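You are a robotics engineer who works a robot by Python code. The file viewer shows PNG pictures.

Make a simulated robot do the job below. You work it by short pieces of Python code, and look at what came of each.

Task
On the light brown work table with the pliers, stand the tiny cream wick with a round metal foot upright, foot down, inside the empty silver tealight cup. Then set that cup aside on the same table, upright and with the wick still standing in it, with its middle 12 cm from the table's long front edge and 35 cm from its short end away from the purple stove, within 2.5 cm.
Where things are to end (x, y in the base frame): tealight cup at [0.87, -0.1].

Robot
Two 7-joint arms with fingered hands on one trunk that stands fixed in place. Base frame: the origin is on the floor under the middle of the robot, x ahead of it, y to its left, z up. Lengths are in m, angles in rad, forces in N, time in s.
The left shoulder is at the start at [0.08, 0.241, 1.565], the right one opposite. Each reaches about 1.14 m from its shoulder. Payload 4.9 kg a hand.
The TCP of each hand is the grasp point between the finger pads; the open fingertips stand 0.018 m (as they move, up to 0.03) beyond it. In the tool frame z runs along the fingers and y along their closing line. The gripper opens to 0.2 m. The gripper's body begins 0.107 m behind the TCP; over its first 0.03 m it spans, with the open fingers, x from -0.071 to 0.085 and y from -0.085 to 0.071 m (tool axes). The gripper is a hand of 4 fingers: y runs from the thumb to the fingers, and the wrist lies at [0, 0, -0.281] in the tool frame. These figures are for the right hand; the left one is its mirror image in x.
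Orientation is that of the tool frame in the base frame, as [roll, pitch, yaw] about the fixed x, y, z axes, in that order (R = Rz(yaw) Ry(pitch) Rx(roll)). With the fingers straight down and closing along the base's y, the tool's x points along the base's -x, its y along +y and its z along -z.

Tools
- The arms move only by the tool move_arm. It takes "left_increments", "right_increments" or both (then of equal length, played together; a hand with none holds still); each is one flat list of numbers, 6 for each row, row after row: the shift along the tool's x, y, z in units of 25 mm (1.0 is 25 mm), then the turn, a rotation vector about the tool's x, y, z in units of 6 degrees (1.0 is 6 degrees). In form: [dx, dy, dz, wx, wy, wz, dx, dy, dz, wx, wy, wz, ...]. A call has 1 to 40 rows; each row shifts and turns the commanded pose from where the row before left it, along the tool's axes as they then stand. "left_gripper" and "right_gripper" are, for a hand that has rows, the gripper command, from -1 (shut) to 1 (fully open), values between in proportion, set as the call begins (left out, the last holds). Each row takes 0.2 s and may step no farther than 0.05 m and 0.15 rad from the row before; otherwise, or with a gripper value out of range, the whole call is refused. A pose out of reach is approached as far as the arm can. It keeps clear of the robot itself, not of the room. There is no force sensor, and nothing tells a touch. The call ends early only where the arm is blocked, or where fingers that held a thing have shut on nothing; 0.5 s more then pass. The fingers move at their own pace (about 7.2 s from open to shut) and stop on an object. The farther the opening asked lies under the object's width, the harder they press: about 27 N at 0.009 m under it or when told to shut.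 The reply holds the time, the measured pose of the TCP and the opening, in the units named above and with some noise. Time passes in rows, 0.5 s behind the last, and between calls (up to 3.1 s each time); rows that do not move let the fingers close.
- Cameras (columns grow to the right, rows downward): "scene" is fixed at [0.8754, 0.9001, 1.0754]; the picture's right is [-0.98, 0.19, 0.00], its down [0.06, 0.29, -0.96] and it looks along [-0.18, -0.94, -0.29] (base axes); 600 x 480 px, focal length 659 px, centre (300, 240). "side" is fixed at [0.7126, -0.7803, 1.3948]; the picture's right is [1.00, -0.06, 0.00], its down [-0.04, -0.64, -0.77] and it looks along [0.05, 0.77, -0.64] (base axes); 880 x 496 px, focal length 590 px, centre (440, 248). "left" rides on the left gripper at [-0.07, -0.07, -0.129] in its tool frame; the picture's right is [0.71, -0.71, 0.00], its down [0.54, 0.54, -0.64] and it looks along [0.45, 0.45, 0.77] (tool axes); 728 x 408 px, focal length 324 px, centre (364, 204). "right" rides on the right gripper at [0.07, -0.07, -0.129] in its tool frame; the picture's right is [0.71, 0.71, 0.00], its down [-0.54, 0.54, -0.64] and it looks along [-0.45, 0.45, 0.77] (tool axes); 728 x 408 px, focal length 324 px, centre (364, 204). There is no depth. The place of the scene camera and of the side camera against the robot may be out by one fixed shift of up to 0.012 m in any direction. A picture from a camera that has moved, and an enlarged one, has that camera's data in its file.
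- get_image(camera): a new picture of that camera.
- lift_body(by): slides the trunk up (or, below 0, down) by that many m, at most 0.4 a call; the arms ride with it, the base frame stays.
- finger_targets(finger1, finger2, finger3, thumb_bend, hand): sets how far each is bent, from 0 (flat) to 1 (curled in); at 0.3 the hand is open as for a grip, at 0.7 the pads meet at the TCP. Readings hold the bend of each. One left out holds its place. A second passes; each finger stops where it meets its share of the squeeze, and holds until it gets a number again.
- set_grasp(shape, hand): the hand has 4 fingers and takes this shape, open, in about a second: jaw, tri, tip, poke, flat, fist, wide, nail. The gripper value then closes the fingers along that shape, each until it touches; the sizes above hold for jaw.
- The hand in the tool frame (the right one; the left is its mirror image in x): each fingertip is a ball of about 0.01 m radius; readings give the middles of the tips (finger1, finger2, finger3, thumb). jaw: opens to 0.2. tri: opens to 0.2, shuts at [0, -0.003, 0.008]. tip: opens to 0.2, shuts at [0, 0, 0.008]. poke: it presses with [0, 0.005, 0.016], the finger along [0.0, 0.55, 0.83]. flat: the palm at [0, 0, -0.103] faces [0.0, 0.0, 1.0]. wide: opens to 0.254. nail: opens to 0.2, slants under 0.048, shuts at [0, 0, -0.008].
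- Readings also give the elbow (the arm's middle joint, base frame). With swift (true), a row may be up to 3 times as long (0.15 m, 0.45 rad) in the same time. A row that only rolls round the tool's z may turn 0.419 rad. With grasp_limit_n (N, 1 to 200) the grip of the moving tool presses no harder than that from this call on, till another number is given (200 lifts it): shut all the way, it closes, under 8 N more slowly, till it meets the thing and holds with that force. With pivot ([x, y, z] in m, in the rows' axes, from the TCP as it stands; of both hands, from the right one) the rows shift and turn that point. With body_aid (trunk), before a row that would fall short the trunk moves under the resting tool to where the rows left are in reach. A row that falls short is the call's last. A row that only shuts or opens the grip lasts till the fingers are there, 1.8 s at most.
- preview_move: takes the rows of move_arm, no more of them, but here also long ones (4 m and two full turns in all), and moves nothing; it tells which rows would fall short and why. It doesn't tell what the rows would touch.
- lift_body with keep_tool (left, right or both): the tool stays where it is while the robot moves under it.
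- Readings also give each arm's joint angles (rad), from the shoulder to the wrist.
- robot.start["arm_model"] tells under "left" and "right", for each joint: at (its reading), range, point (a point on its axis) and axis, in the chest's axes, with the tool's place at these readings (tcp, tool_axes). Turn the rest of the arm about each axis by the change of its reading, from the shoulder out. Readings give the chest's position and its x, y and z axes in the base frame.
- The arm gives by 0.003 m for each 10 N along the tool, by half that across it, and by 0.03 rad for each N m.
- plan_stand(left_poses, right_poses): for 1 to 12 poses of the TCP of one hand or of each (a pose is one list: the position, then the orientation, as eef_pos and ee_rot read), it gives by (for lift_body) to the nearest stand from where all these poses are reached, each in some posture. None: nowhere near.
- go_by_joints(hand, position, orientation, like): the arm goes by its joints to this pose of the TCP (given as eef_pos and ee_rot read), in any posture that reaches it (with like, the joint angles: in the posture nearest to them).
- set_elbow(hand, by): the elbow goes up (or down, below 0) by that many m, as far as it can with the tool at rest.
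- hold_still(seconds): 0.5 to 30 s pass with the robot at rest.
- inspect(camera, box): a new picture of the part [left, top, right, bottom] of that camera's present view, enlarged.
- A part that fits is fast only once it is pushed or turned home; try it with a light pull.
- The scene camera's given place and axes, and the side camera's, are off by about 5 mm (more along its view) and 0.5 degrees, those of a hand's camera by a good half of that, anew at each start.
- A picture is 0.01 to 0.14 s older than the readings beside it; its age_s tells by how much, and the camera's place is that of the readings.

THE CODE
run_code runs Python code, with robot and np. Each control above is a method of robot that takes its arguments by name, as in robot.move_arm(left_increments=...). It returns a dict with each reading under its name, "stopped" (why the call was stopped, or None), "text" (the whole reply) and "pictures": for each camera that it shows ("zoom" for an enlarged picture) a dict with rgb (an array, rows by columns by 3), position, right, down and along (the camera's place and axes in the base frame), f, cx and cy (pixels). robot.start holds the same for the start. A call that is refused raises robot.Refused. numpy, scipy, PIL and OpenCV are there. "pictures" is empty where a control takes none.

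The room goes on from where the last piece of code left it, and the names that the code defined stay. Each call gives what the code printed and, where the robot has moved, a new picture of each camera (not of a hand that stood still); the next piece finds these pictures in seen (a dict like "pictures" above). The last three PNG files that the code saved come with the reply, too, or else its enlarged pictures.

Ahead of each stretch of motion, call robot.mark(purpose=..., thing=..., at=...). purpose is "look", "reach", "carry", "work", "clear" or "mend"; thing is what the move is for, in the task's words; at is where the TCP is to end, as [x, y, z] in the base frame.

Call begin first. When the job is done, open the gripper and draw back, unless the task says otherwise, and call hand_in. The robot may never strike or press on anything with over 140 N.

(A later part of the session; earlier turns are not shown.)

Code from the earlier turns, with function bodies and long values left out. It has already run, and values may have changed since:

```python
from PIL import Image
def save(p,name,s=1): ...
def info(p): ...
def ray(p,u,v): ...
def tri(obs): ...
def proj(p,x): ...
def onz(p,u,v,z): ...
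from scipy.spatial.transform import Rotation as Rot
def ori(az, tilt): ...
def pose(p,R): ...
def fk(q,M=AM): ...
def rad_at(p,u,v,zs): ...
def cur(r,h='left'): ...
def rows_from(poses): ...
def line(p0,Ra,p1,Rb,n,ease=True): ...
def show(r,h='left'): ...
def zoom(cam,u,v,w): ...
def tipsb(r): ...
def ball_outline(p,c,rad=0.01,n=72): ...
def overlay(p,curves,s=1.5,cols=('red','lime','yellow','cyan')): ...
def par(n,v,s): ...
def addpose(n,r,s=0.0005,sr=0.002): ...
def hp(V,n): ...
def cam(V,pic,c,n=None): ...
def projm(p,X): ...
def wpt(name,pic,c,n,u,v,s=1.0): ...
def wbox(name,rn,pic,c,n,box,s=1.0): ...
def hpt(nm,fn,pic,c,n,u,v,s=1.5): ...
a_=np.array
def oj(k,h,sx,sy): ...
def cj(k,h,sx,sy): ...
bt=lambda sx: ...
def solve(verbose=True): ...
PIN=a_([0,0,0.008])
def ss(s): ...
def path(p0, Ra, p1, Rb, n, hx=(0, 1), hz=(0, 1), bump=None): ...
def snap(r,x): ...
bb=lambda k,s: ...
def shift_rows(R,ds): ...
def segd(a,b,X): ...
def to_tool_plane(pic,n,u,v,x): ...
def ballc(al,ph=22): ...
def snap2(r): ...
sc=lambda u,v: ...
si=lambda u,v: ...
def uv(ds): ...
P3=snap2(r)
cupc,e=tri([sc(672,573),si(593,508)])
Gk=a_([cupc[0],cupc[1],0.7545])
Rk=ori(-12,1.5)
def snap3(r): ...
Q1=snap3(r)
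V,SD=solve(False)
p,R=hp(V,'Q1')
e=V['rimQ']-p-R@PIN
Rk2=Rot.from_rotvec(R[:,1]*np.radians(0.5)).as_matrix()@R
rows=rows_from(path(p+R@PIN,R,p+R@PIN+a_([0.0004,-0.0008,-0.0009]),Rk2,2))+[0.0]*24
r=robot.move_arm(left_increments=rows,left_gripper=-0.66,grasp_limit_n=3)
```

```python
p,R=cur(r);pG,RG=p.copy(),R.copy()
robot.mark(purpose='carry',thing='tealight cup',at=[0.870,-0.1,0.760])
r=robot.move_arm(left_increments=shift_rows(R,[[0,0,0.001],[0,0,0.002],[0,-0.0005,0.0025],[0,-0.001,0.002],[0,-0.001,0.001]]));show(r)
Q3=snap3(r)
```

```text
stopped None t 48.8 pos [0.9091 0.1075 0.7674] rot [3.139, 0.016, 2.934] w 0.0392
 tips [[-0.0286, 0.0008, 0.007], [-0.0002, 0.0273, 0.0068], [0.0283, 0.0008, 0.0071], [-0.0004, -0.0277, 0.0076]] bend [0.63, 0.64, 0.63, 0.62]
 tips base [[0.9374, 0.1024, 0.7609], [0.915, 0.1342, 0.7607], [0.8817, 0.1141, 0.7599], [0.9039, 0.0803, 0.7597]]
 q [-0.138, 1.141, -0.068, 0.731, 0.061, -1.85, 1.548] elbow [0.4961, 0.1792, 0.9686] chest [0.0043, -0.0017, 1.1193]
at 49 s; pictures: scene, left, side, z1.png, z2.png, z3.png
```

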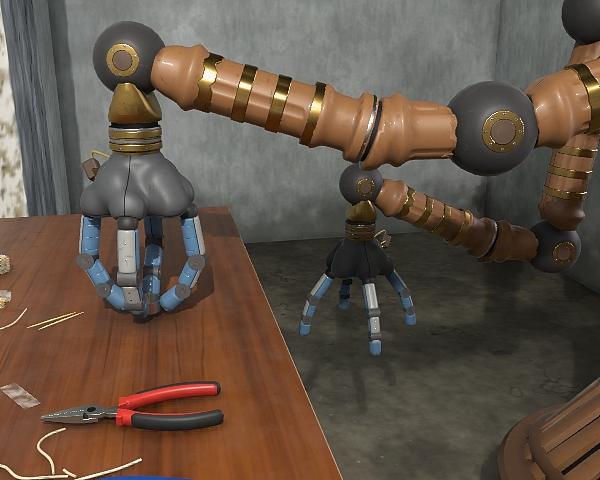

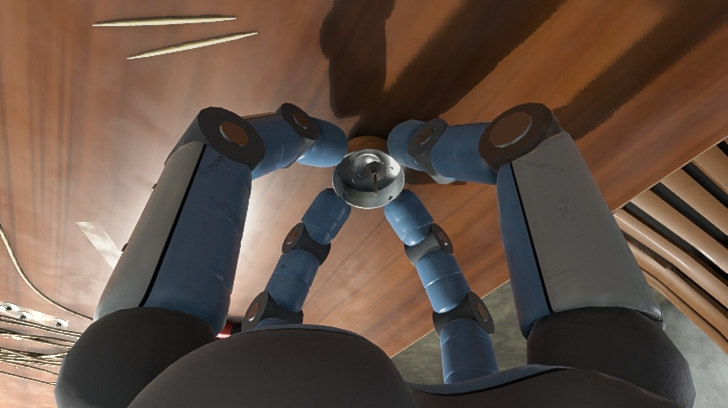

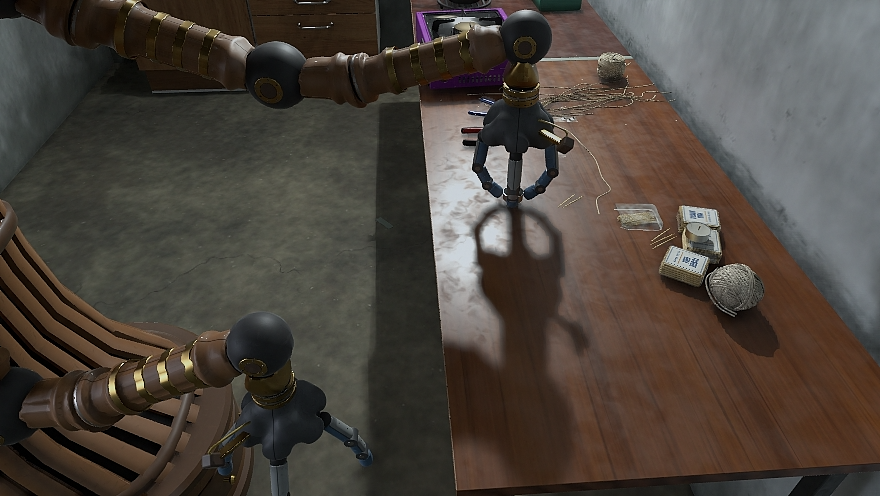

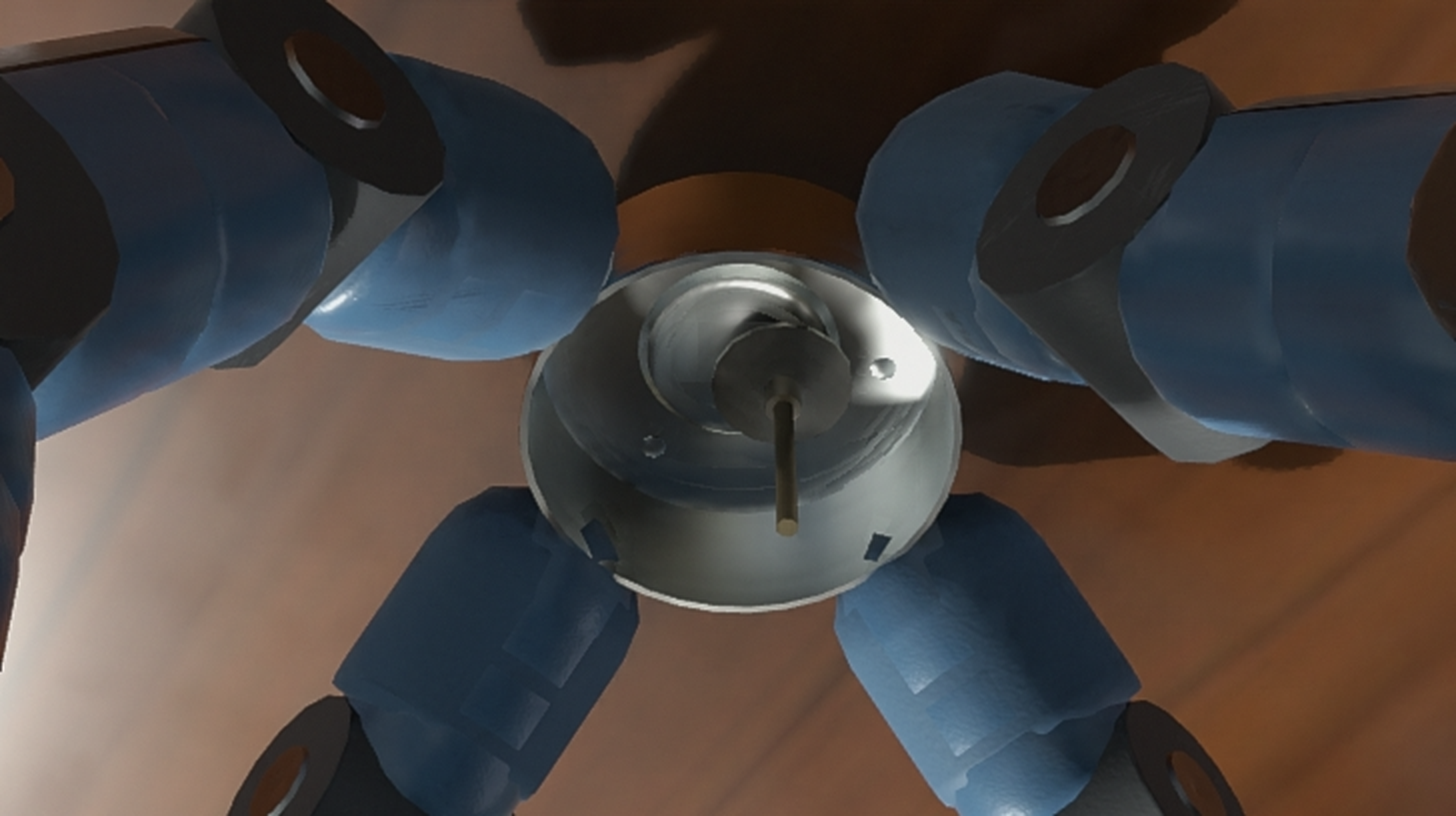

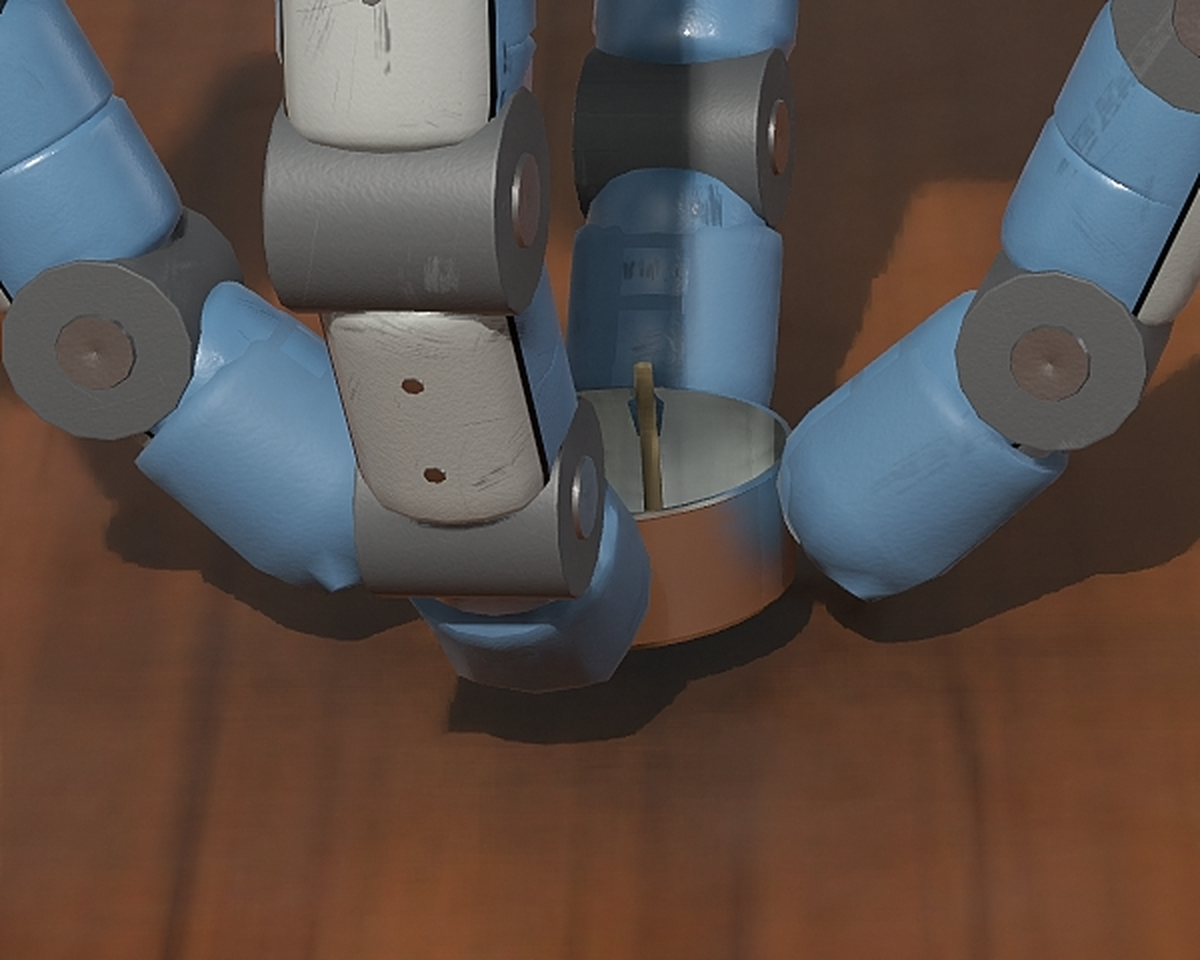

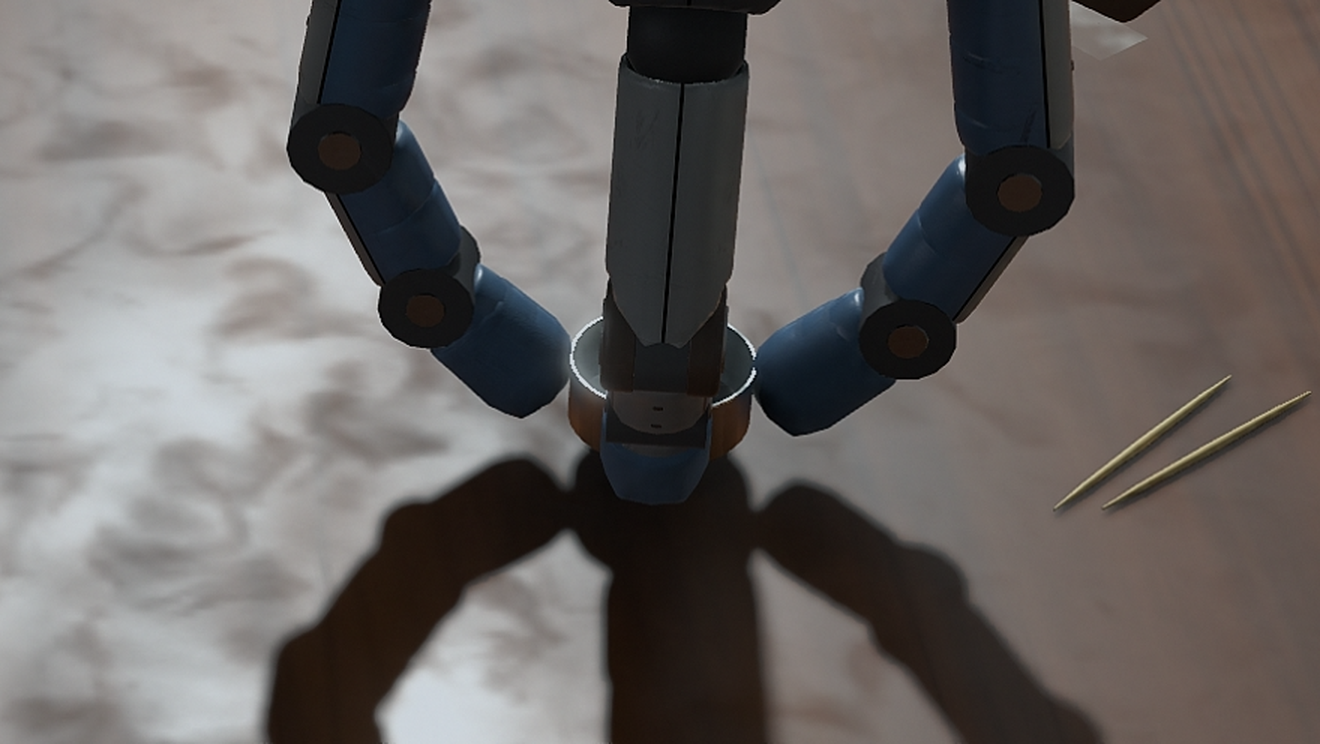

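```python
p,R=cur(r)
Rf=Rot.from_euler('z',-6,degrees=True).as_matrix()@R
Gf=a_([0.8705,-0.1,(pG+RG@PIN)[2]+0.003])
rows=rows_from(path(p+R@PIN,R,Gf,Rf,20,hx=(0,0.85),hz=(0.75,1),bump=lambda s:0.004*ss(s/0.2)*(1-ss((s-0.65)/0.3))))
q=robot.preview_move(left_increments=rows+shift_rows(Rf,[[0,0,-0.004]]));print(q['text'])
if 'every row' in q['text']:
    r=robot.move_arm(left_increments=rows);show(r)
    Q4=snap3(r)
```

```text
every row is in reach
left fingertips at the last pose, as now bent (base frame): [[0.896, -0.11, 0.753], [0.878, -0.076, 0.753], [0.843, -0.093, 0.752], [0.861, -0.128, 0.752]]
stopped None t 53.1 pos [ 0.8698 -0.1019  0.763 ] rot [-3.136, 0.016, 2.833] w 0.0392
 tips [[-0.0286, 0.0008, 0.007], [-0.0002, 0.0273, 0.0068], [0.0266, -0.0007, 0.007], [-0.0004, -0.0277, 0.0076]] bend [0.63, 0.63, 0.64, 0.62]
 tips base [[0.8974, -0.1099, 0.7565], [0.8784, -0.076, 0.7561], [0.8443, -0.0946, 0.7556], [0.8619, -0.1285, 0.7556]]
 q [-0.394, 1.246, -0.063, 0.503, 0.061, -1.726, 1.688] elbow [0.4853, 0.0695, 1.0173] chest [0.0054, -0.001, 1.1199]
at 53 s; pictures: scene, left, side, z1.png, z2.png, z3.png
```

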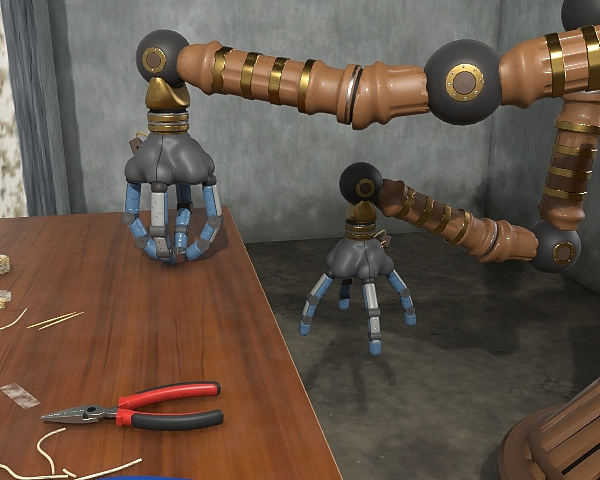

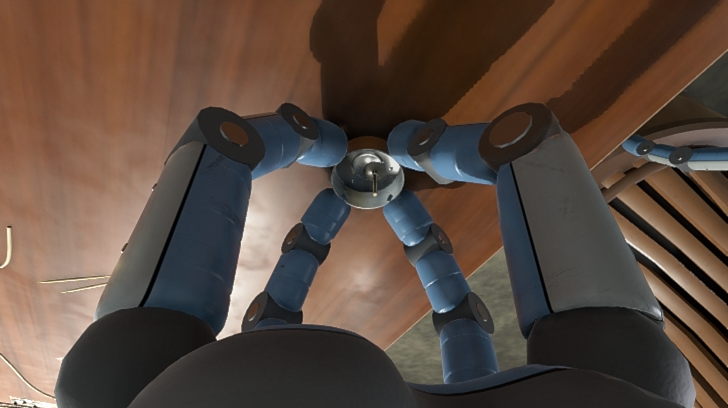

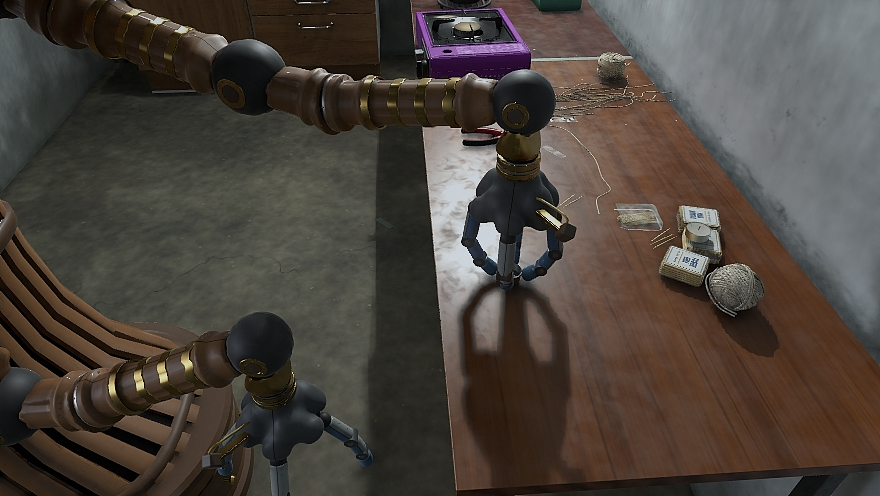

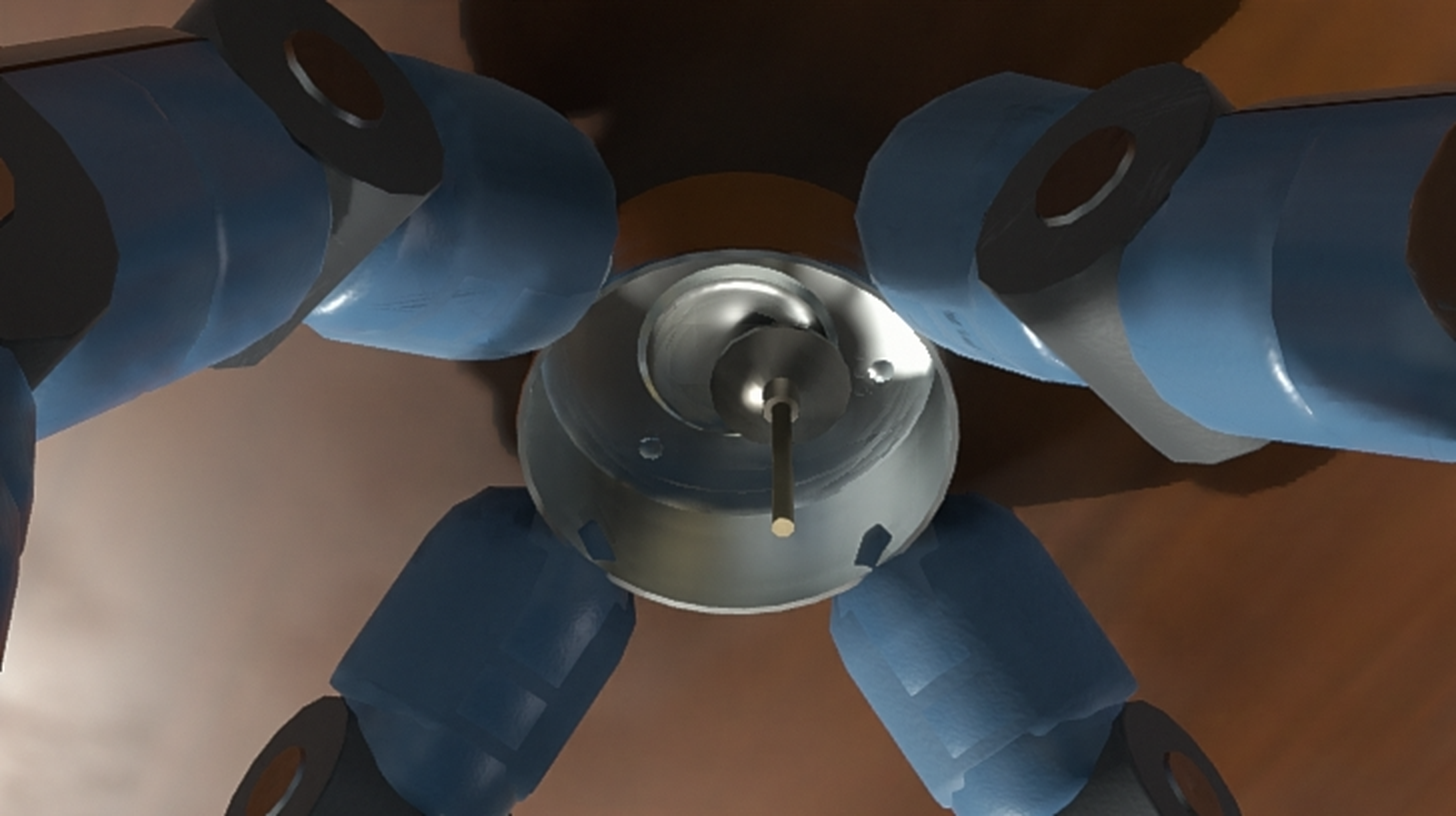

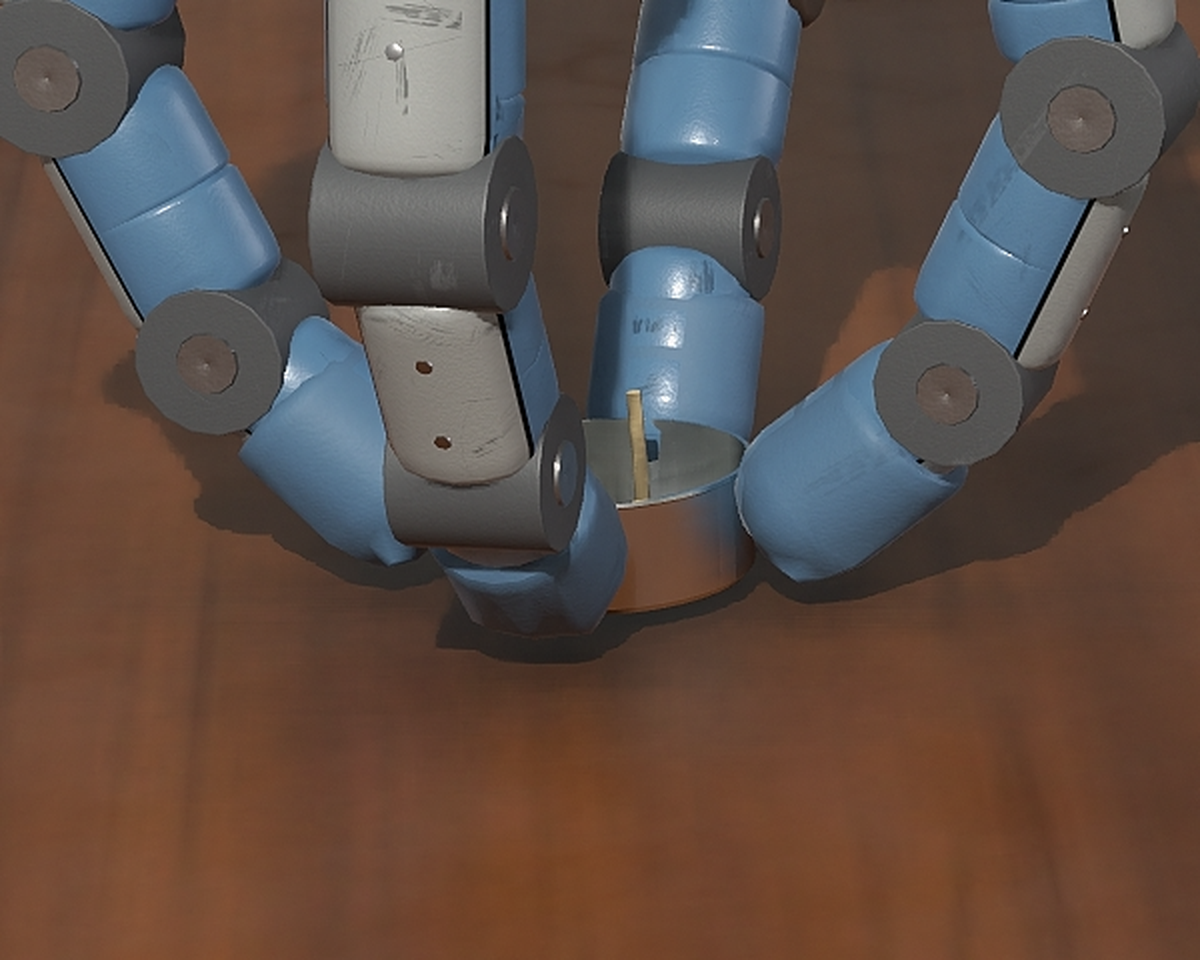

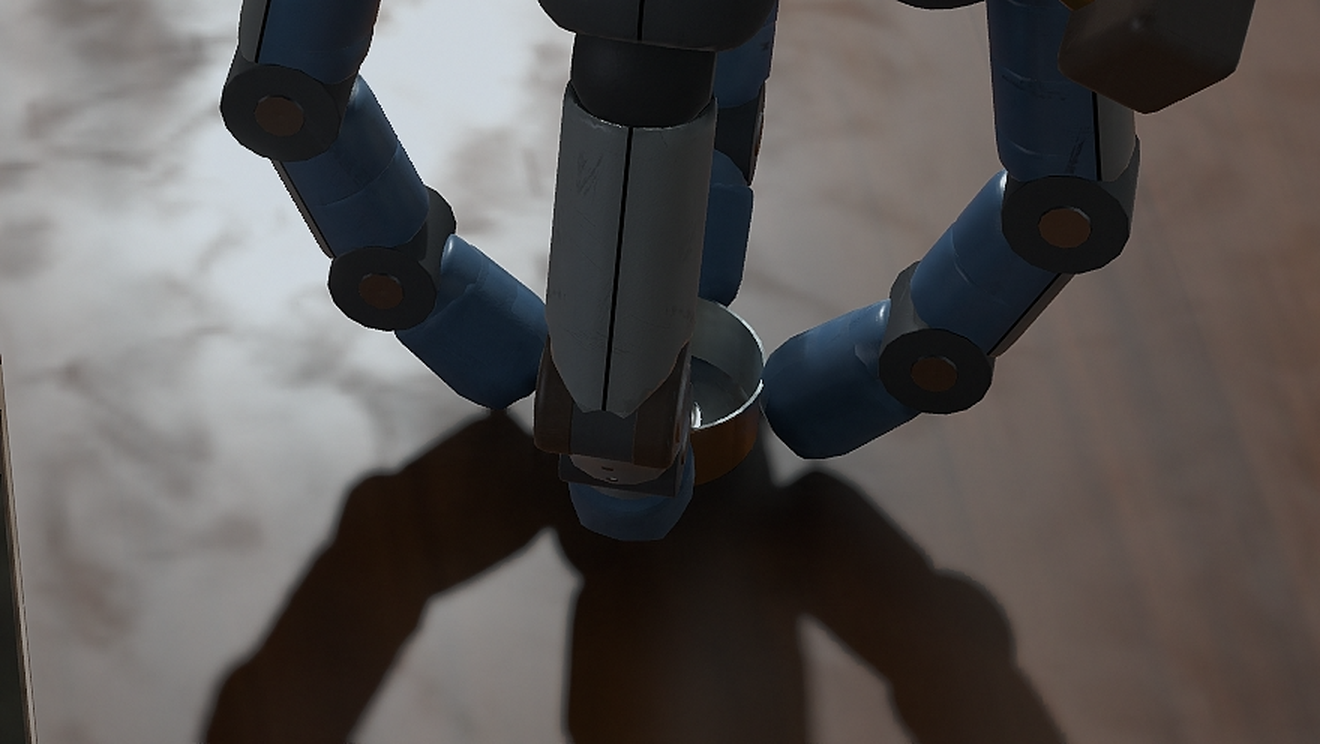

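```python
p,R=cur(r)
r=robot.move_arm(left_increments=shift_rows(R,[[0,0,-0.0012],[0,0,-0.0011],[0,0,-0.0007]]));show(r)
Q5=snap3(r)
```

```text
stopped None t 54.1 pos [ 0.8714 -0.1025  0.7613] rot [3.138, 0.012, 2.83] w 0.0386
 tips [[-0.0275, -0.0003, 0.0077], [-0.0002, 0.0273, 0.0068], [0.0266, -0.0007, 0.007], [-0.0002, -0.0289, 0.0077]] bend [0.63, 0.64, 0.63, 0.62]
 tips base [[0.8976, -0.1112, 0.7539], [0.88, -0.0766, 0.7546], [0.846, -0.095, 0.754], [0.8628, -0.1301, 0.7535]]
 q [-0.398, 1.267, -0.066, 0.454, 0.058, -1.702, 1.682] elbow [0.4834, 0.0665, 1.0248] chest [0.0054, -0.0011, 1.1199]
at 54 s; pictures: scene, side, z1.png, z2.png, z3.png
```

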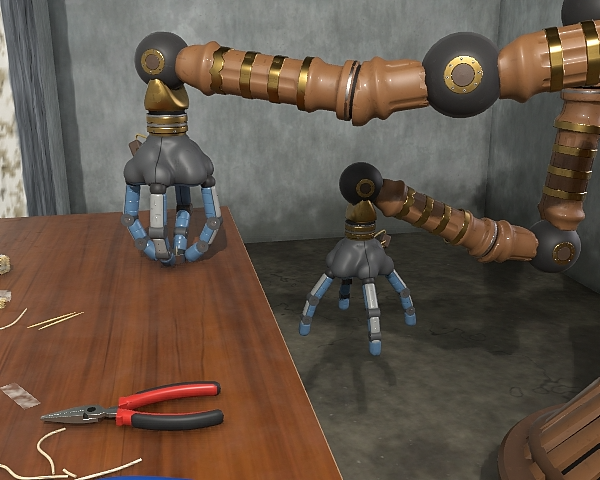

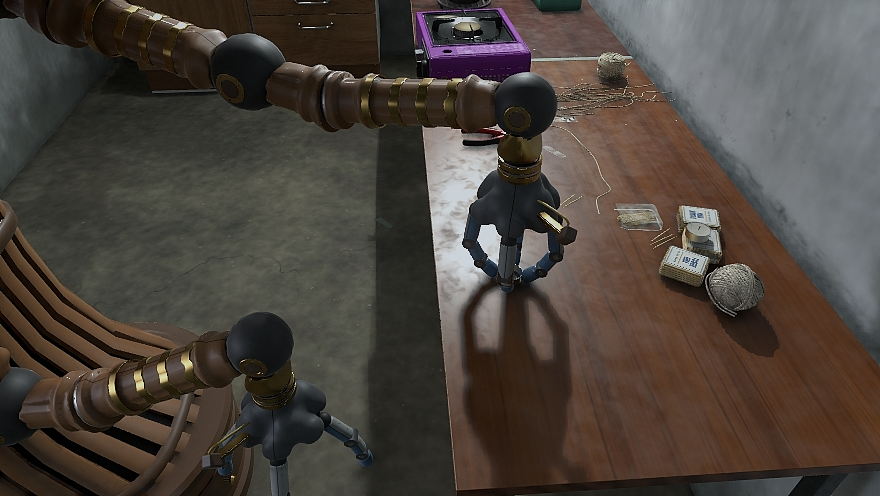

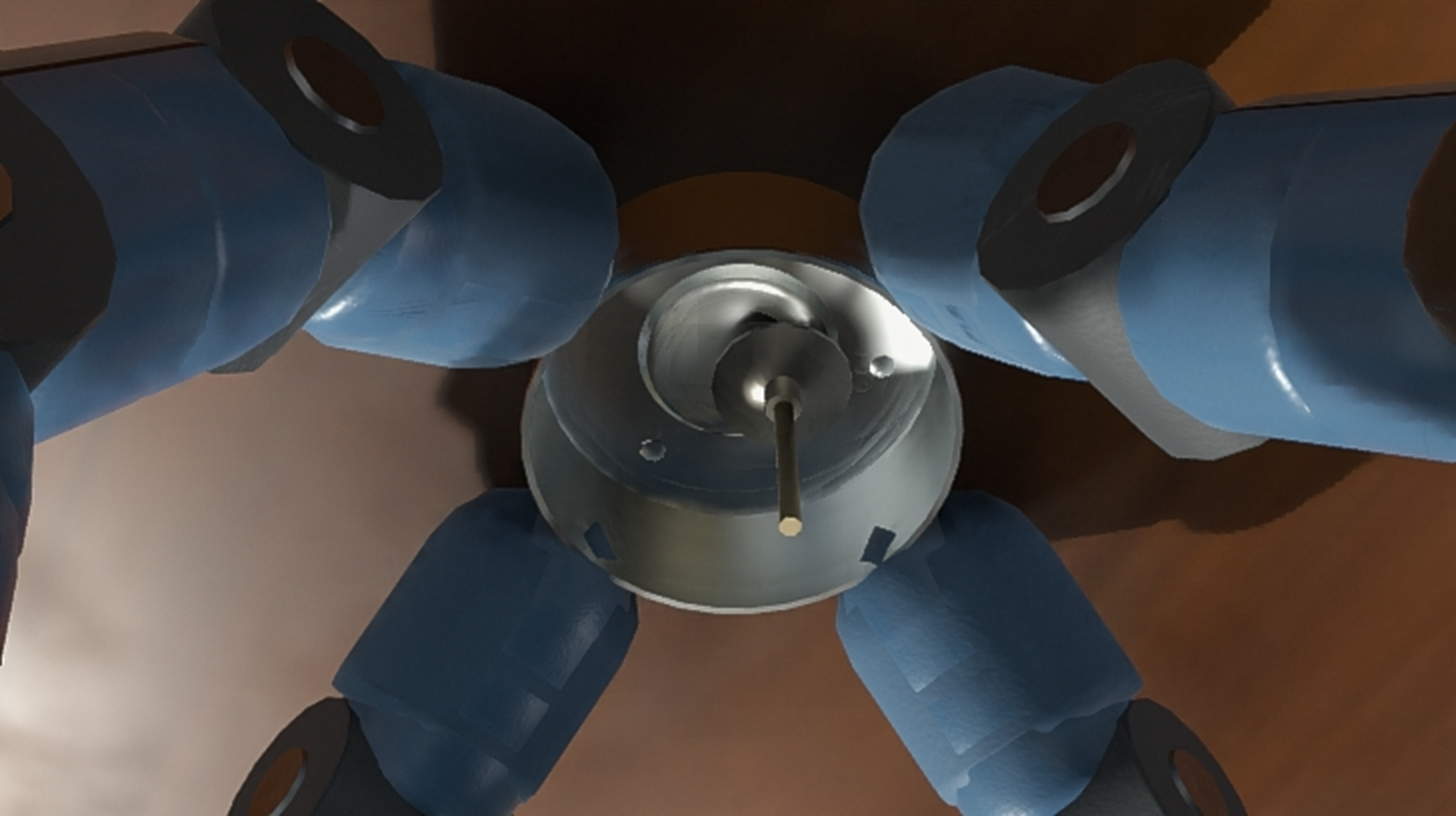

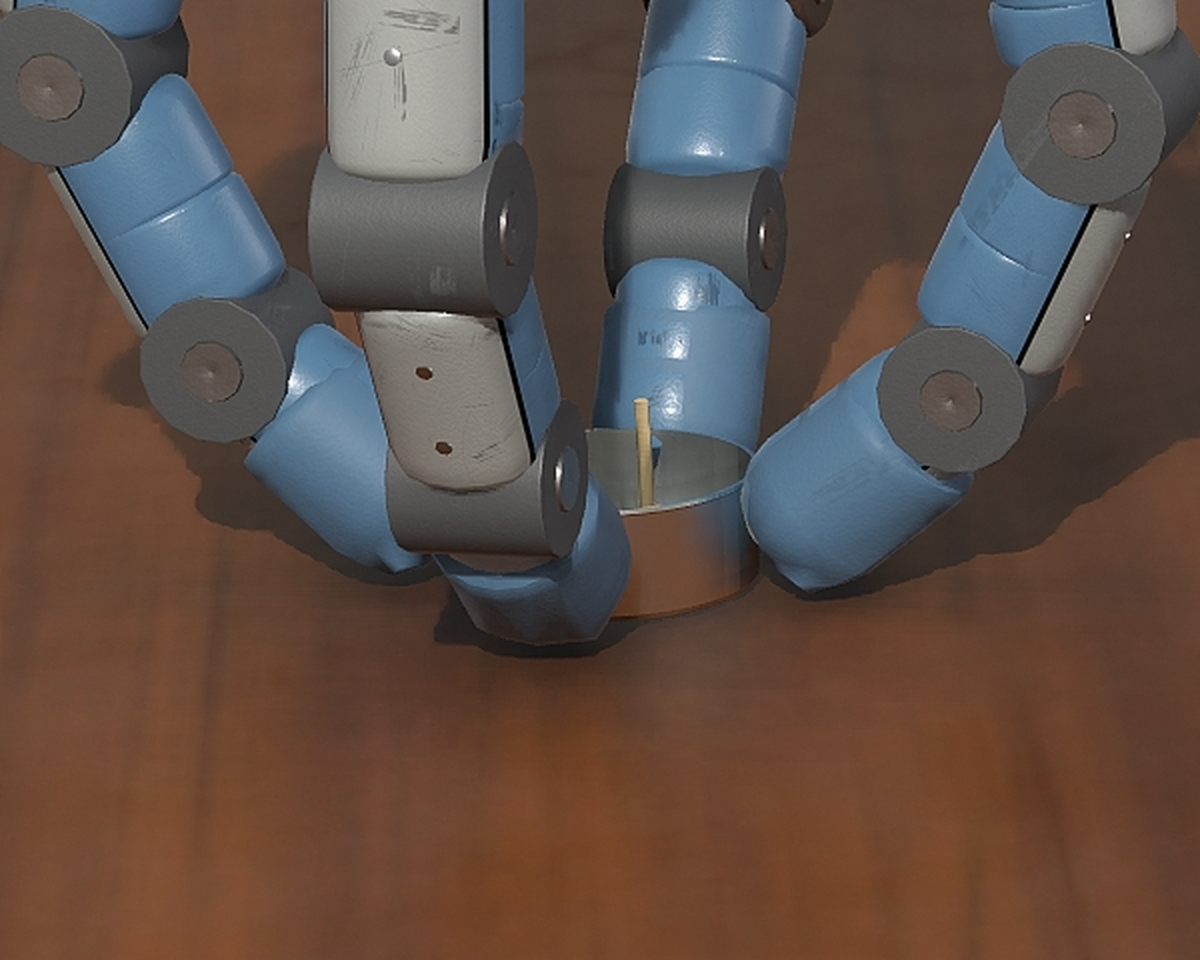

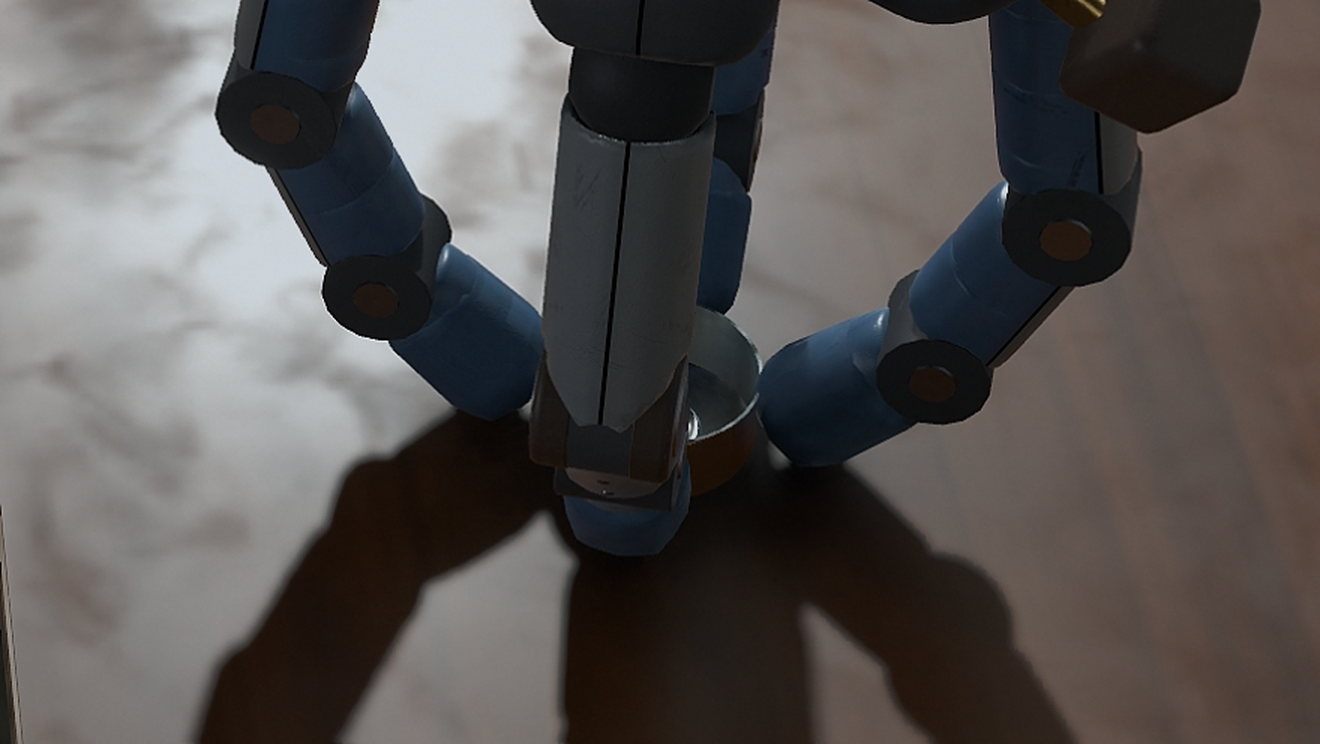

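```python
robot.mark(purpose='clear',thing='tealight cup',at=[0.872,-0.10,0.88])
p,R=cur(r)
r=robot.move_arm(left_increments=shift_rows(R,[[0,0,0]]*2),left_gripper=-0.35);show(r)
Q6=snap3(r)
```

```text
stopped None t 56.4 pos [ 0.8692 -0.1009  0.7602] rot [3.138, 0.015, 2.826] w 0.0647
 tips [[-0.0426, 0.0007, 0.0077], [0.0003, 0.043, 0.0082], [0.0436, -0.0004, 0.0089], [0.0003, -0.0419, 0.0076]] bend [0.57, 0.57, 0.57, 0.57]
 tips base [[0.91, -0.1135, 0.7531], [0.8824, -0.0599, 0.7522], [0.8278, -0.0878, 0.7506], [0.856, -0.1406, 0.7524]]
 q [-0.396, 1.255, -0.066, 0.476, 0.058, -1.714, 1.682] elbow [0.4819, 0.0717, 1.0225] chest [0.0054, -0.001, 1.1199]
at 56 s; pictures: scene, left, side, z1.png, z2.png, z3.png
```

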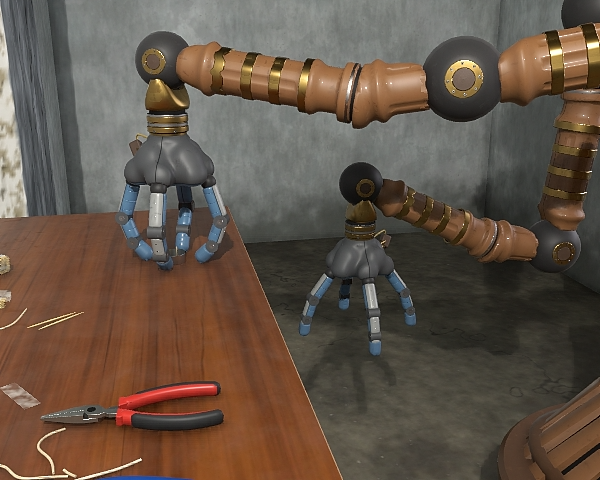

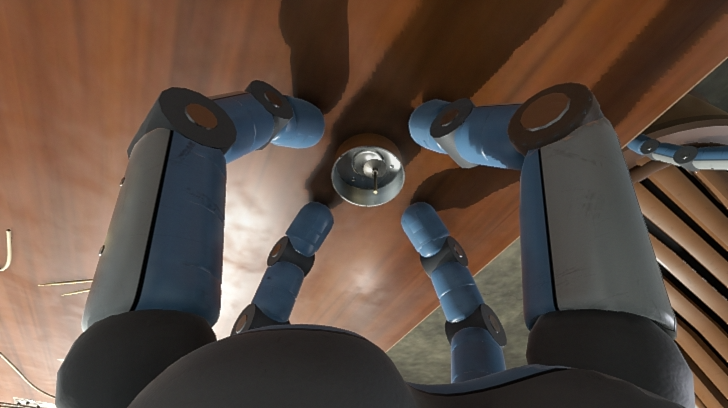

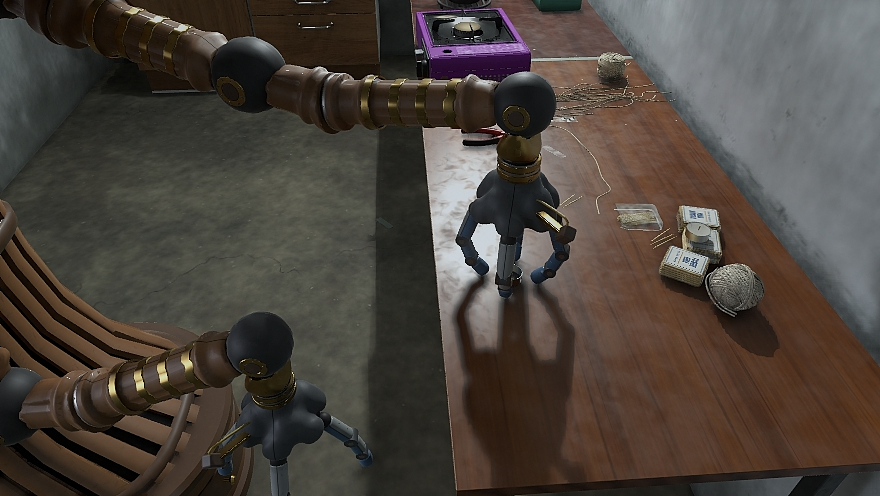

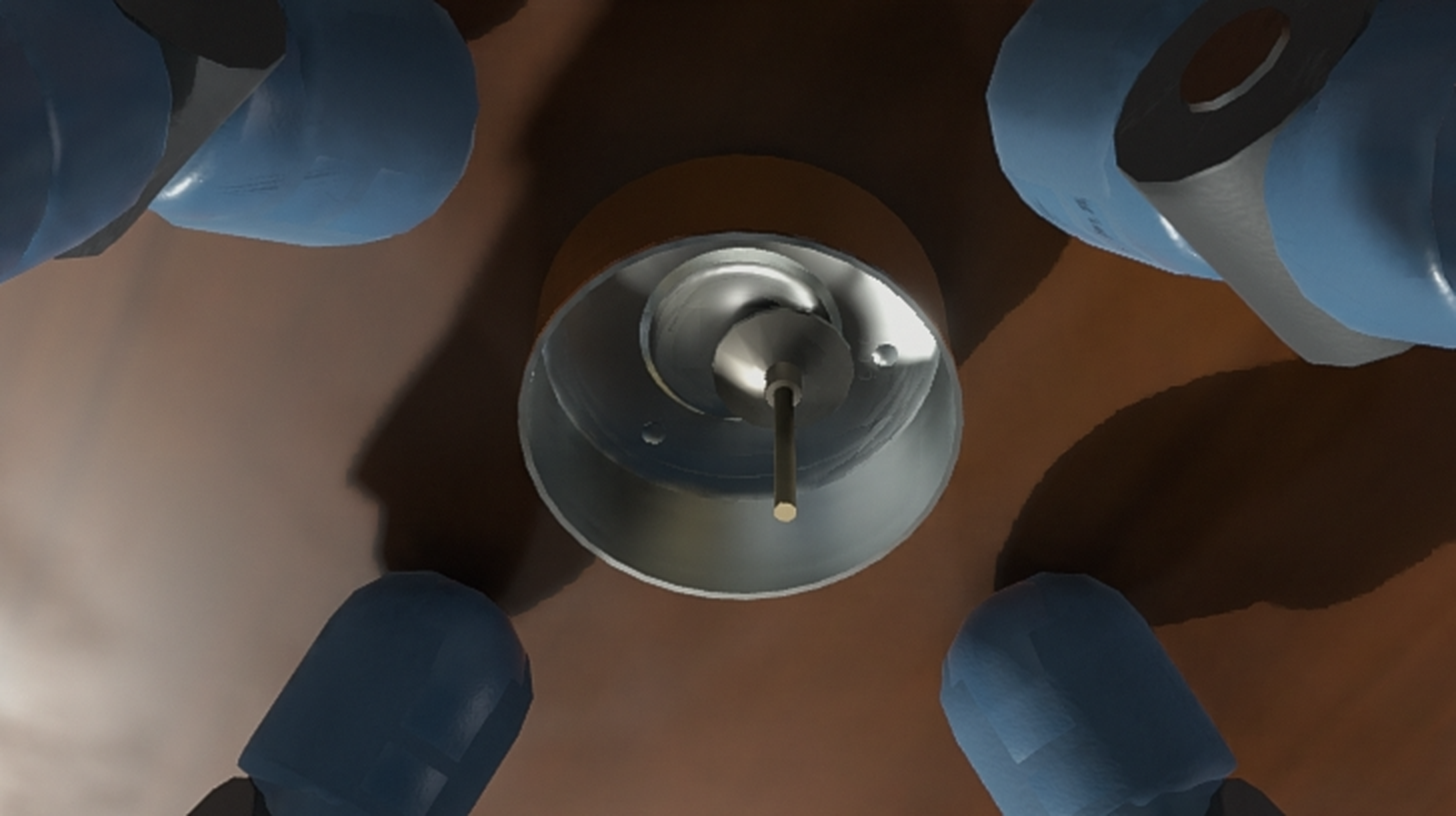

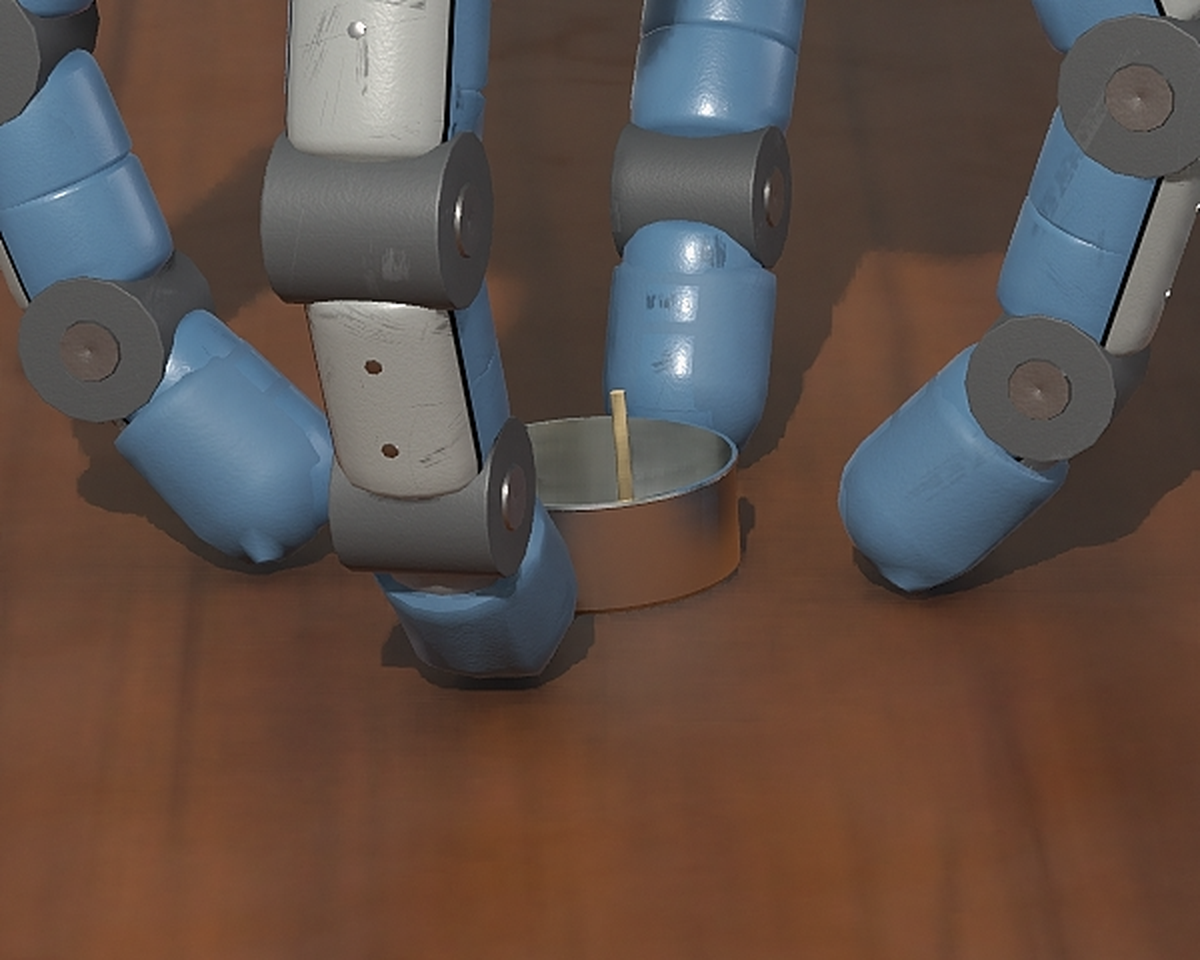

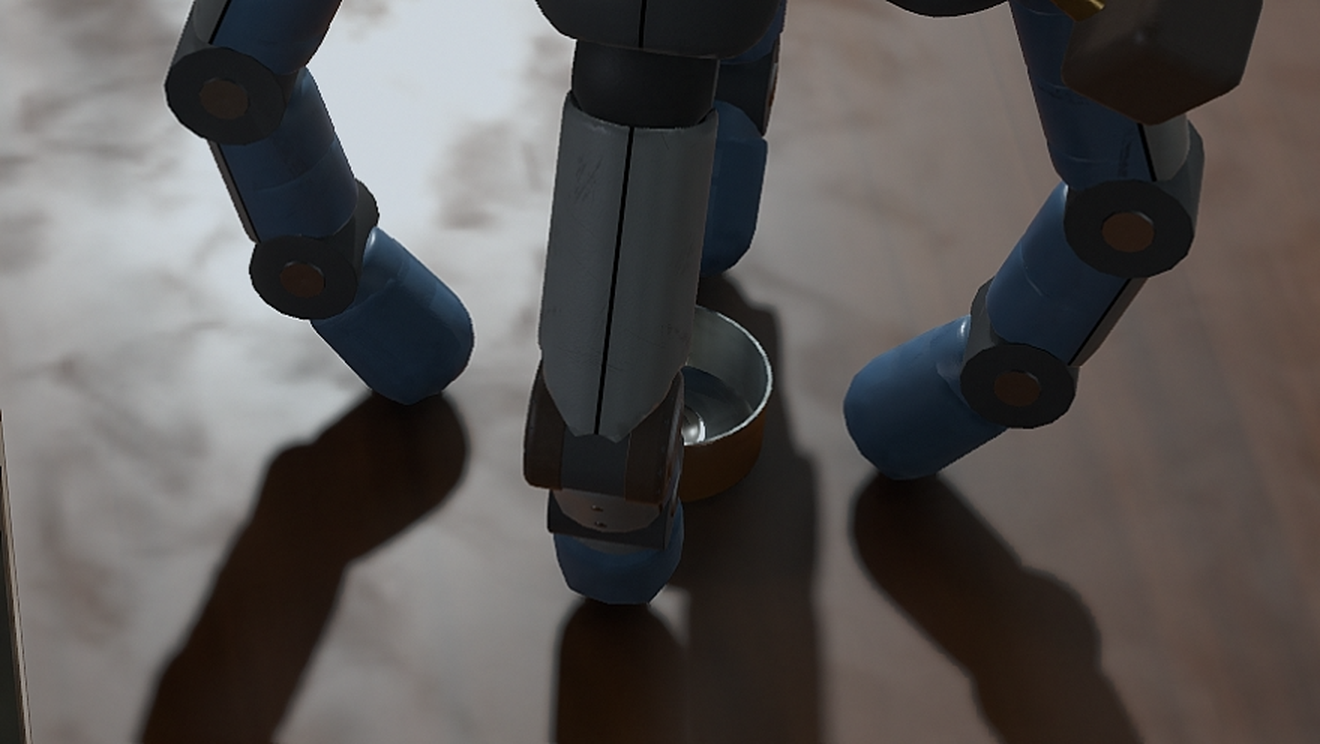

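```python
p,R=cur(r)
Ge=a_([0.875,-0.085,0.885]);Re=ori(-20,10)
rows=rows_from(path(p+R@PIN,R,Ge,Re,11,hx=(0.35,1),hz=(0,1)))
q=robot.preview_move(left_increments=rows);print(q['text'])
if 'every row' in q['text']:
    robot.mark(purpose='clear',thing='tealight cup',at=(Ge-Re@PIN).tolist())
    r=robot.move_arm(left_increments=rows,left_gripper=1.0);show(r)
x=a_([0.87,-0.103,0.752]);Fi={}
for c,w in (('scene',100),('side',146)):
    f=robot.get_image(camera=c)['pictures'][c];u,v=proj(cam(V,f,c),x);Fi[c]=zoom(c,u,v,w)
Image.fromarray(Fi['scene']['rgb']).crop((200,150,400,330)).resize((1000,900),Image.LANCZOS).save('z1.png')
Image.fromarray(Fi['side']['rgb']).crop((330,148,550,348)).resize((1100,1000),Image.LANCZOS).save('z2.png')
Fi['corner']=zoom('side',500,455,146);save(Fi['corner'],'z3.png')
```

```text
every row is in reach
left fingertips at the last pose, as now bent (base frame): [[0.914, -0.099, 0.893], [0.889, -0.046, 0.886], [0.835, -0.071, 0.878], [0.861, -0.125, 0.886]]
stopped None t 59.7 pos [ 0.8745 -0.085   0.8936] rot [3.141, 0.171, 2.798] w 0.1994
 tips [[-0.1103, 0.0005, 0.0077], [-0.0002, 0.1095, 0.0074], [0.1099, -0.0008, 0.0082], [0.0007, -0.1099, 0.0082]] bend [0.3, 0.3, 0.3, 0.3]
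 tips base [[0.9782, -0.1216, 0.9048], [0.9127, 0.0176, 0.8864], [0.7736, -0.0497, 0.8668], [0.8382, -0.1887, 0.8853]]
 q [-0.349, 1.196, -0.105, 0.925, 0.093, -1.943, 1.663] elbow [0.4827, 0.0903, 0.9968] chest [0.0058, -0.0011, 1.119]
at 60 s; pictures: scene, left, side, z1.png, z2.png, z3.png
```

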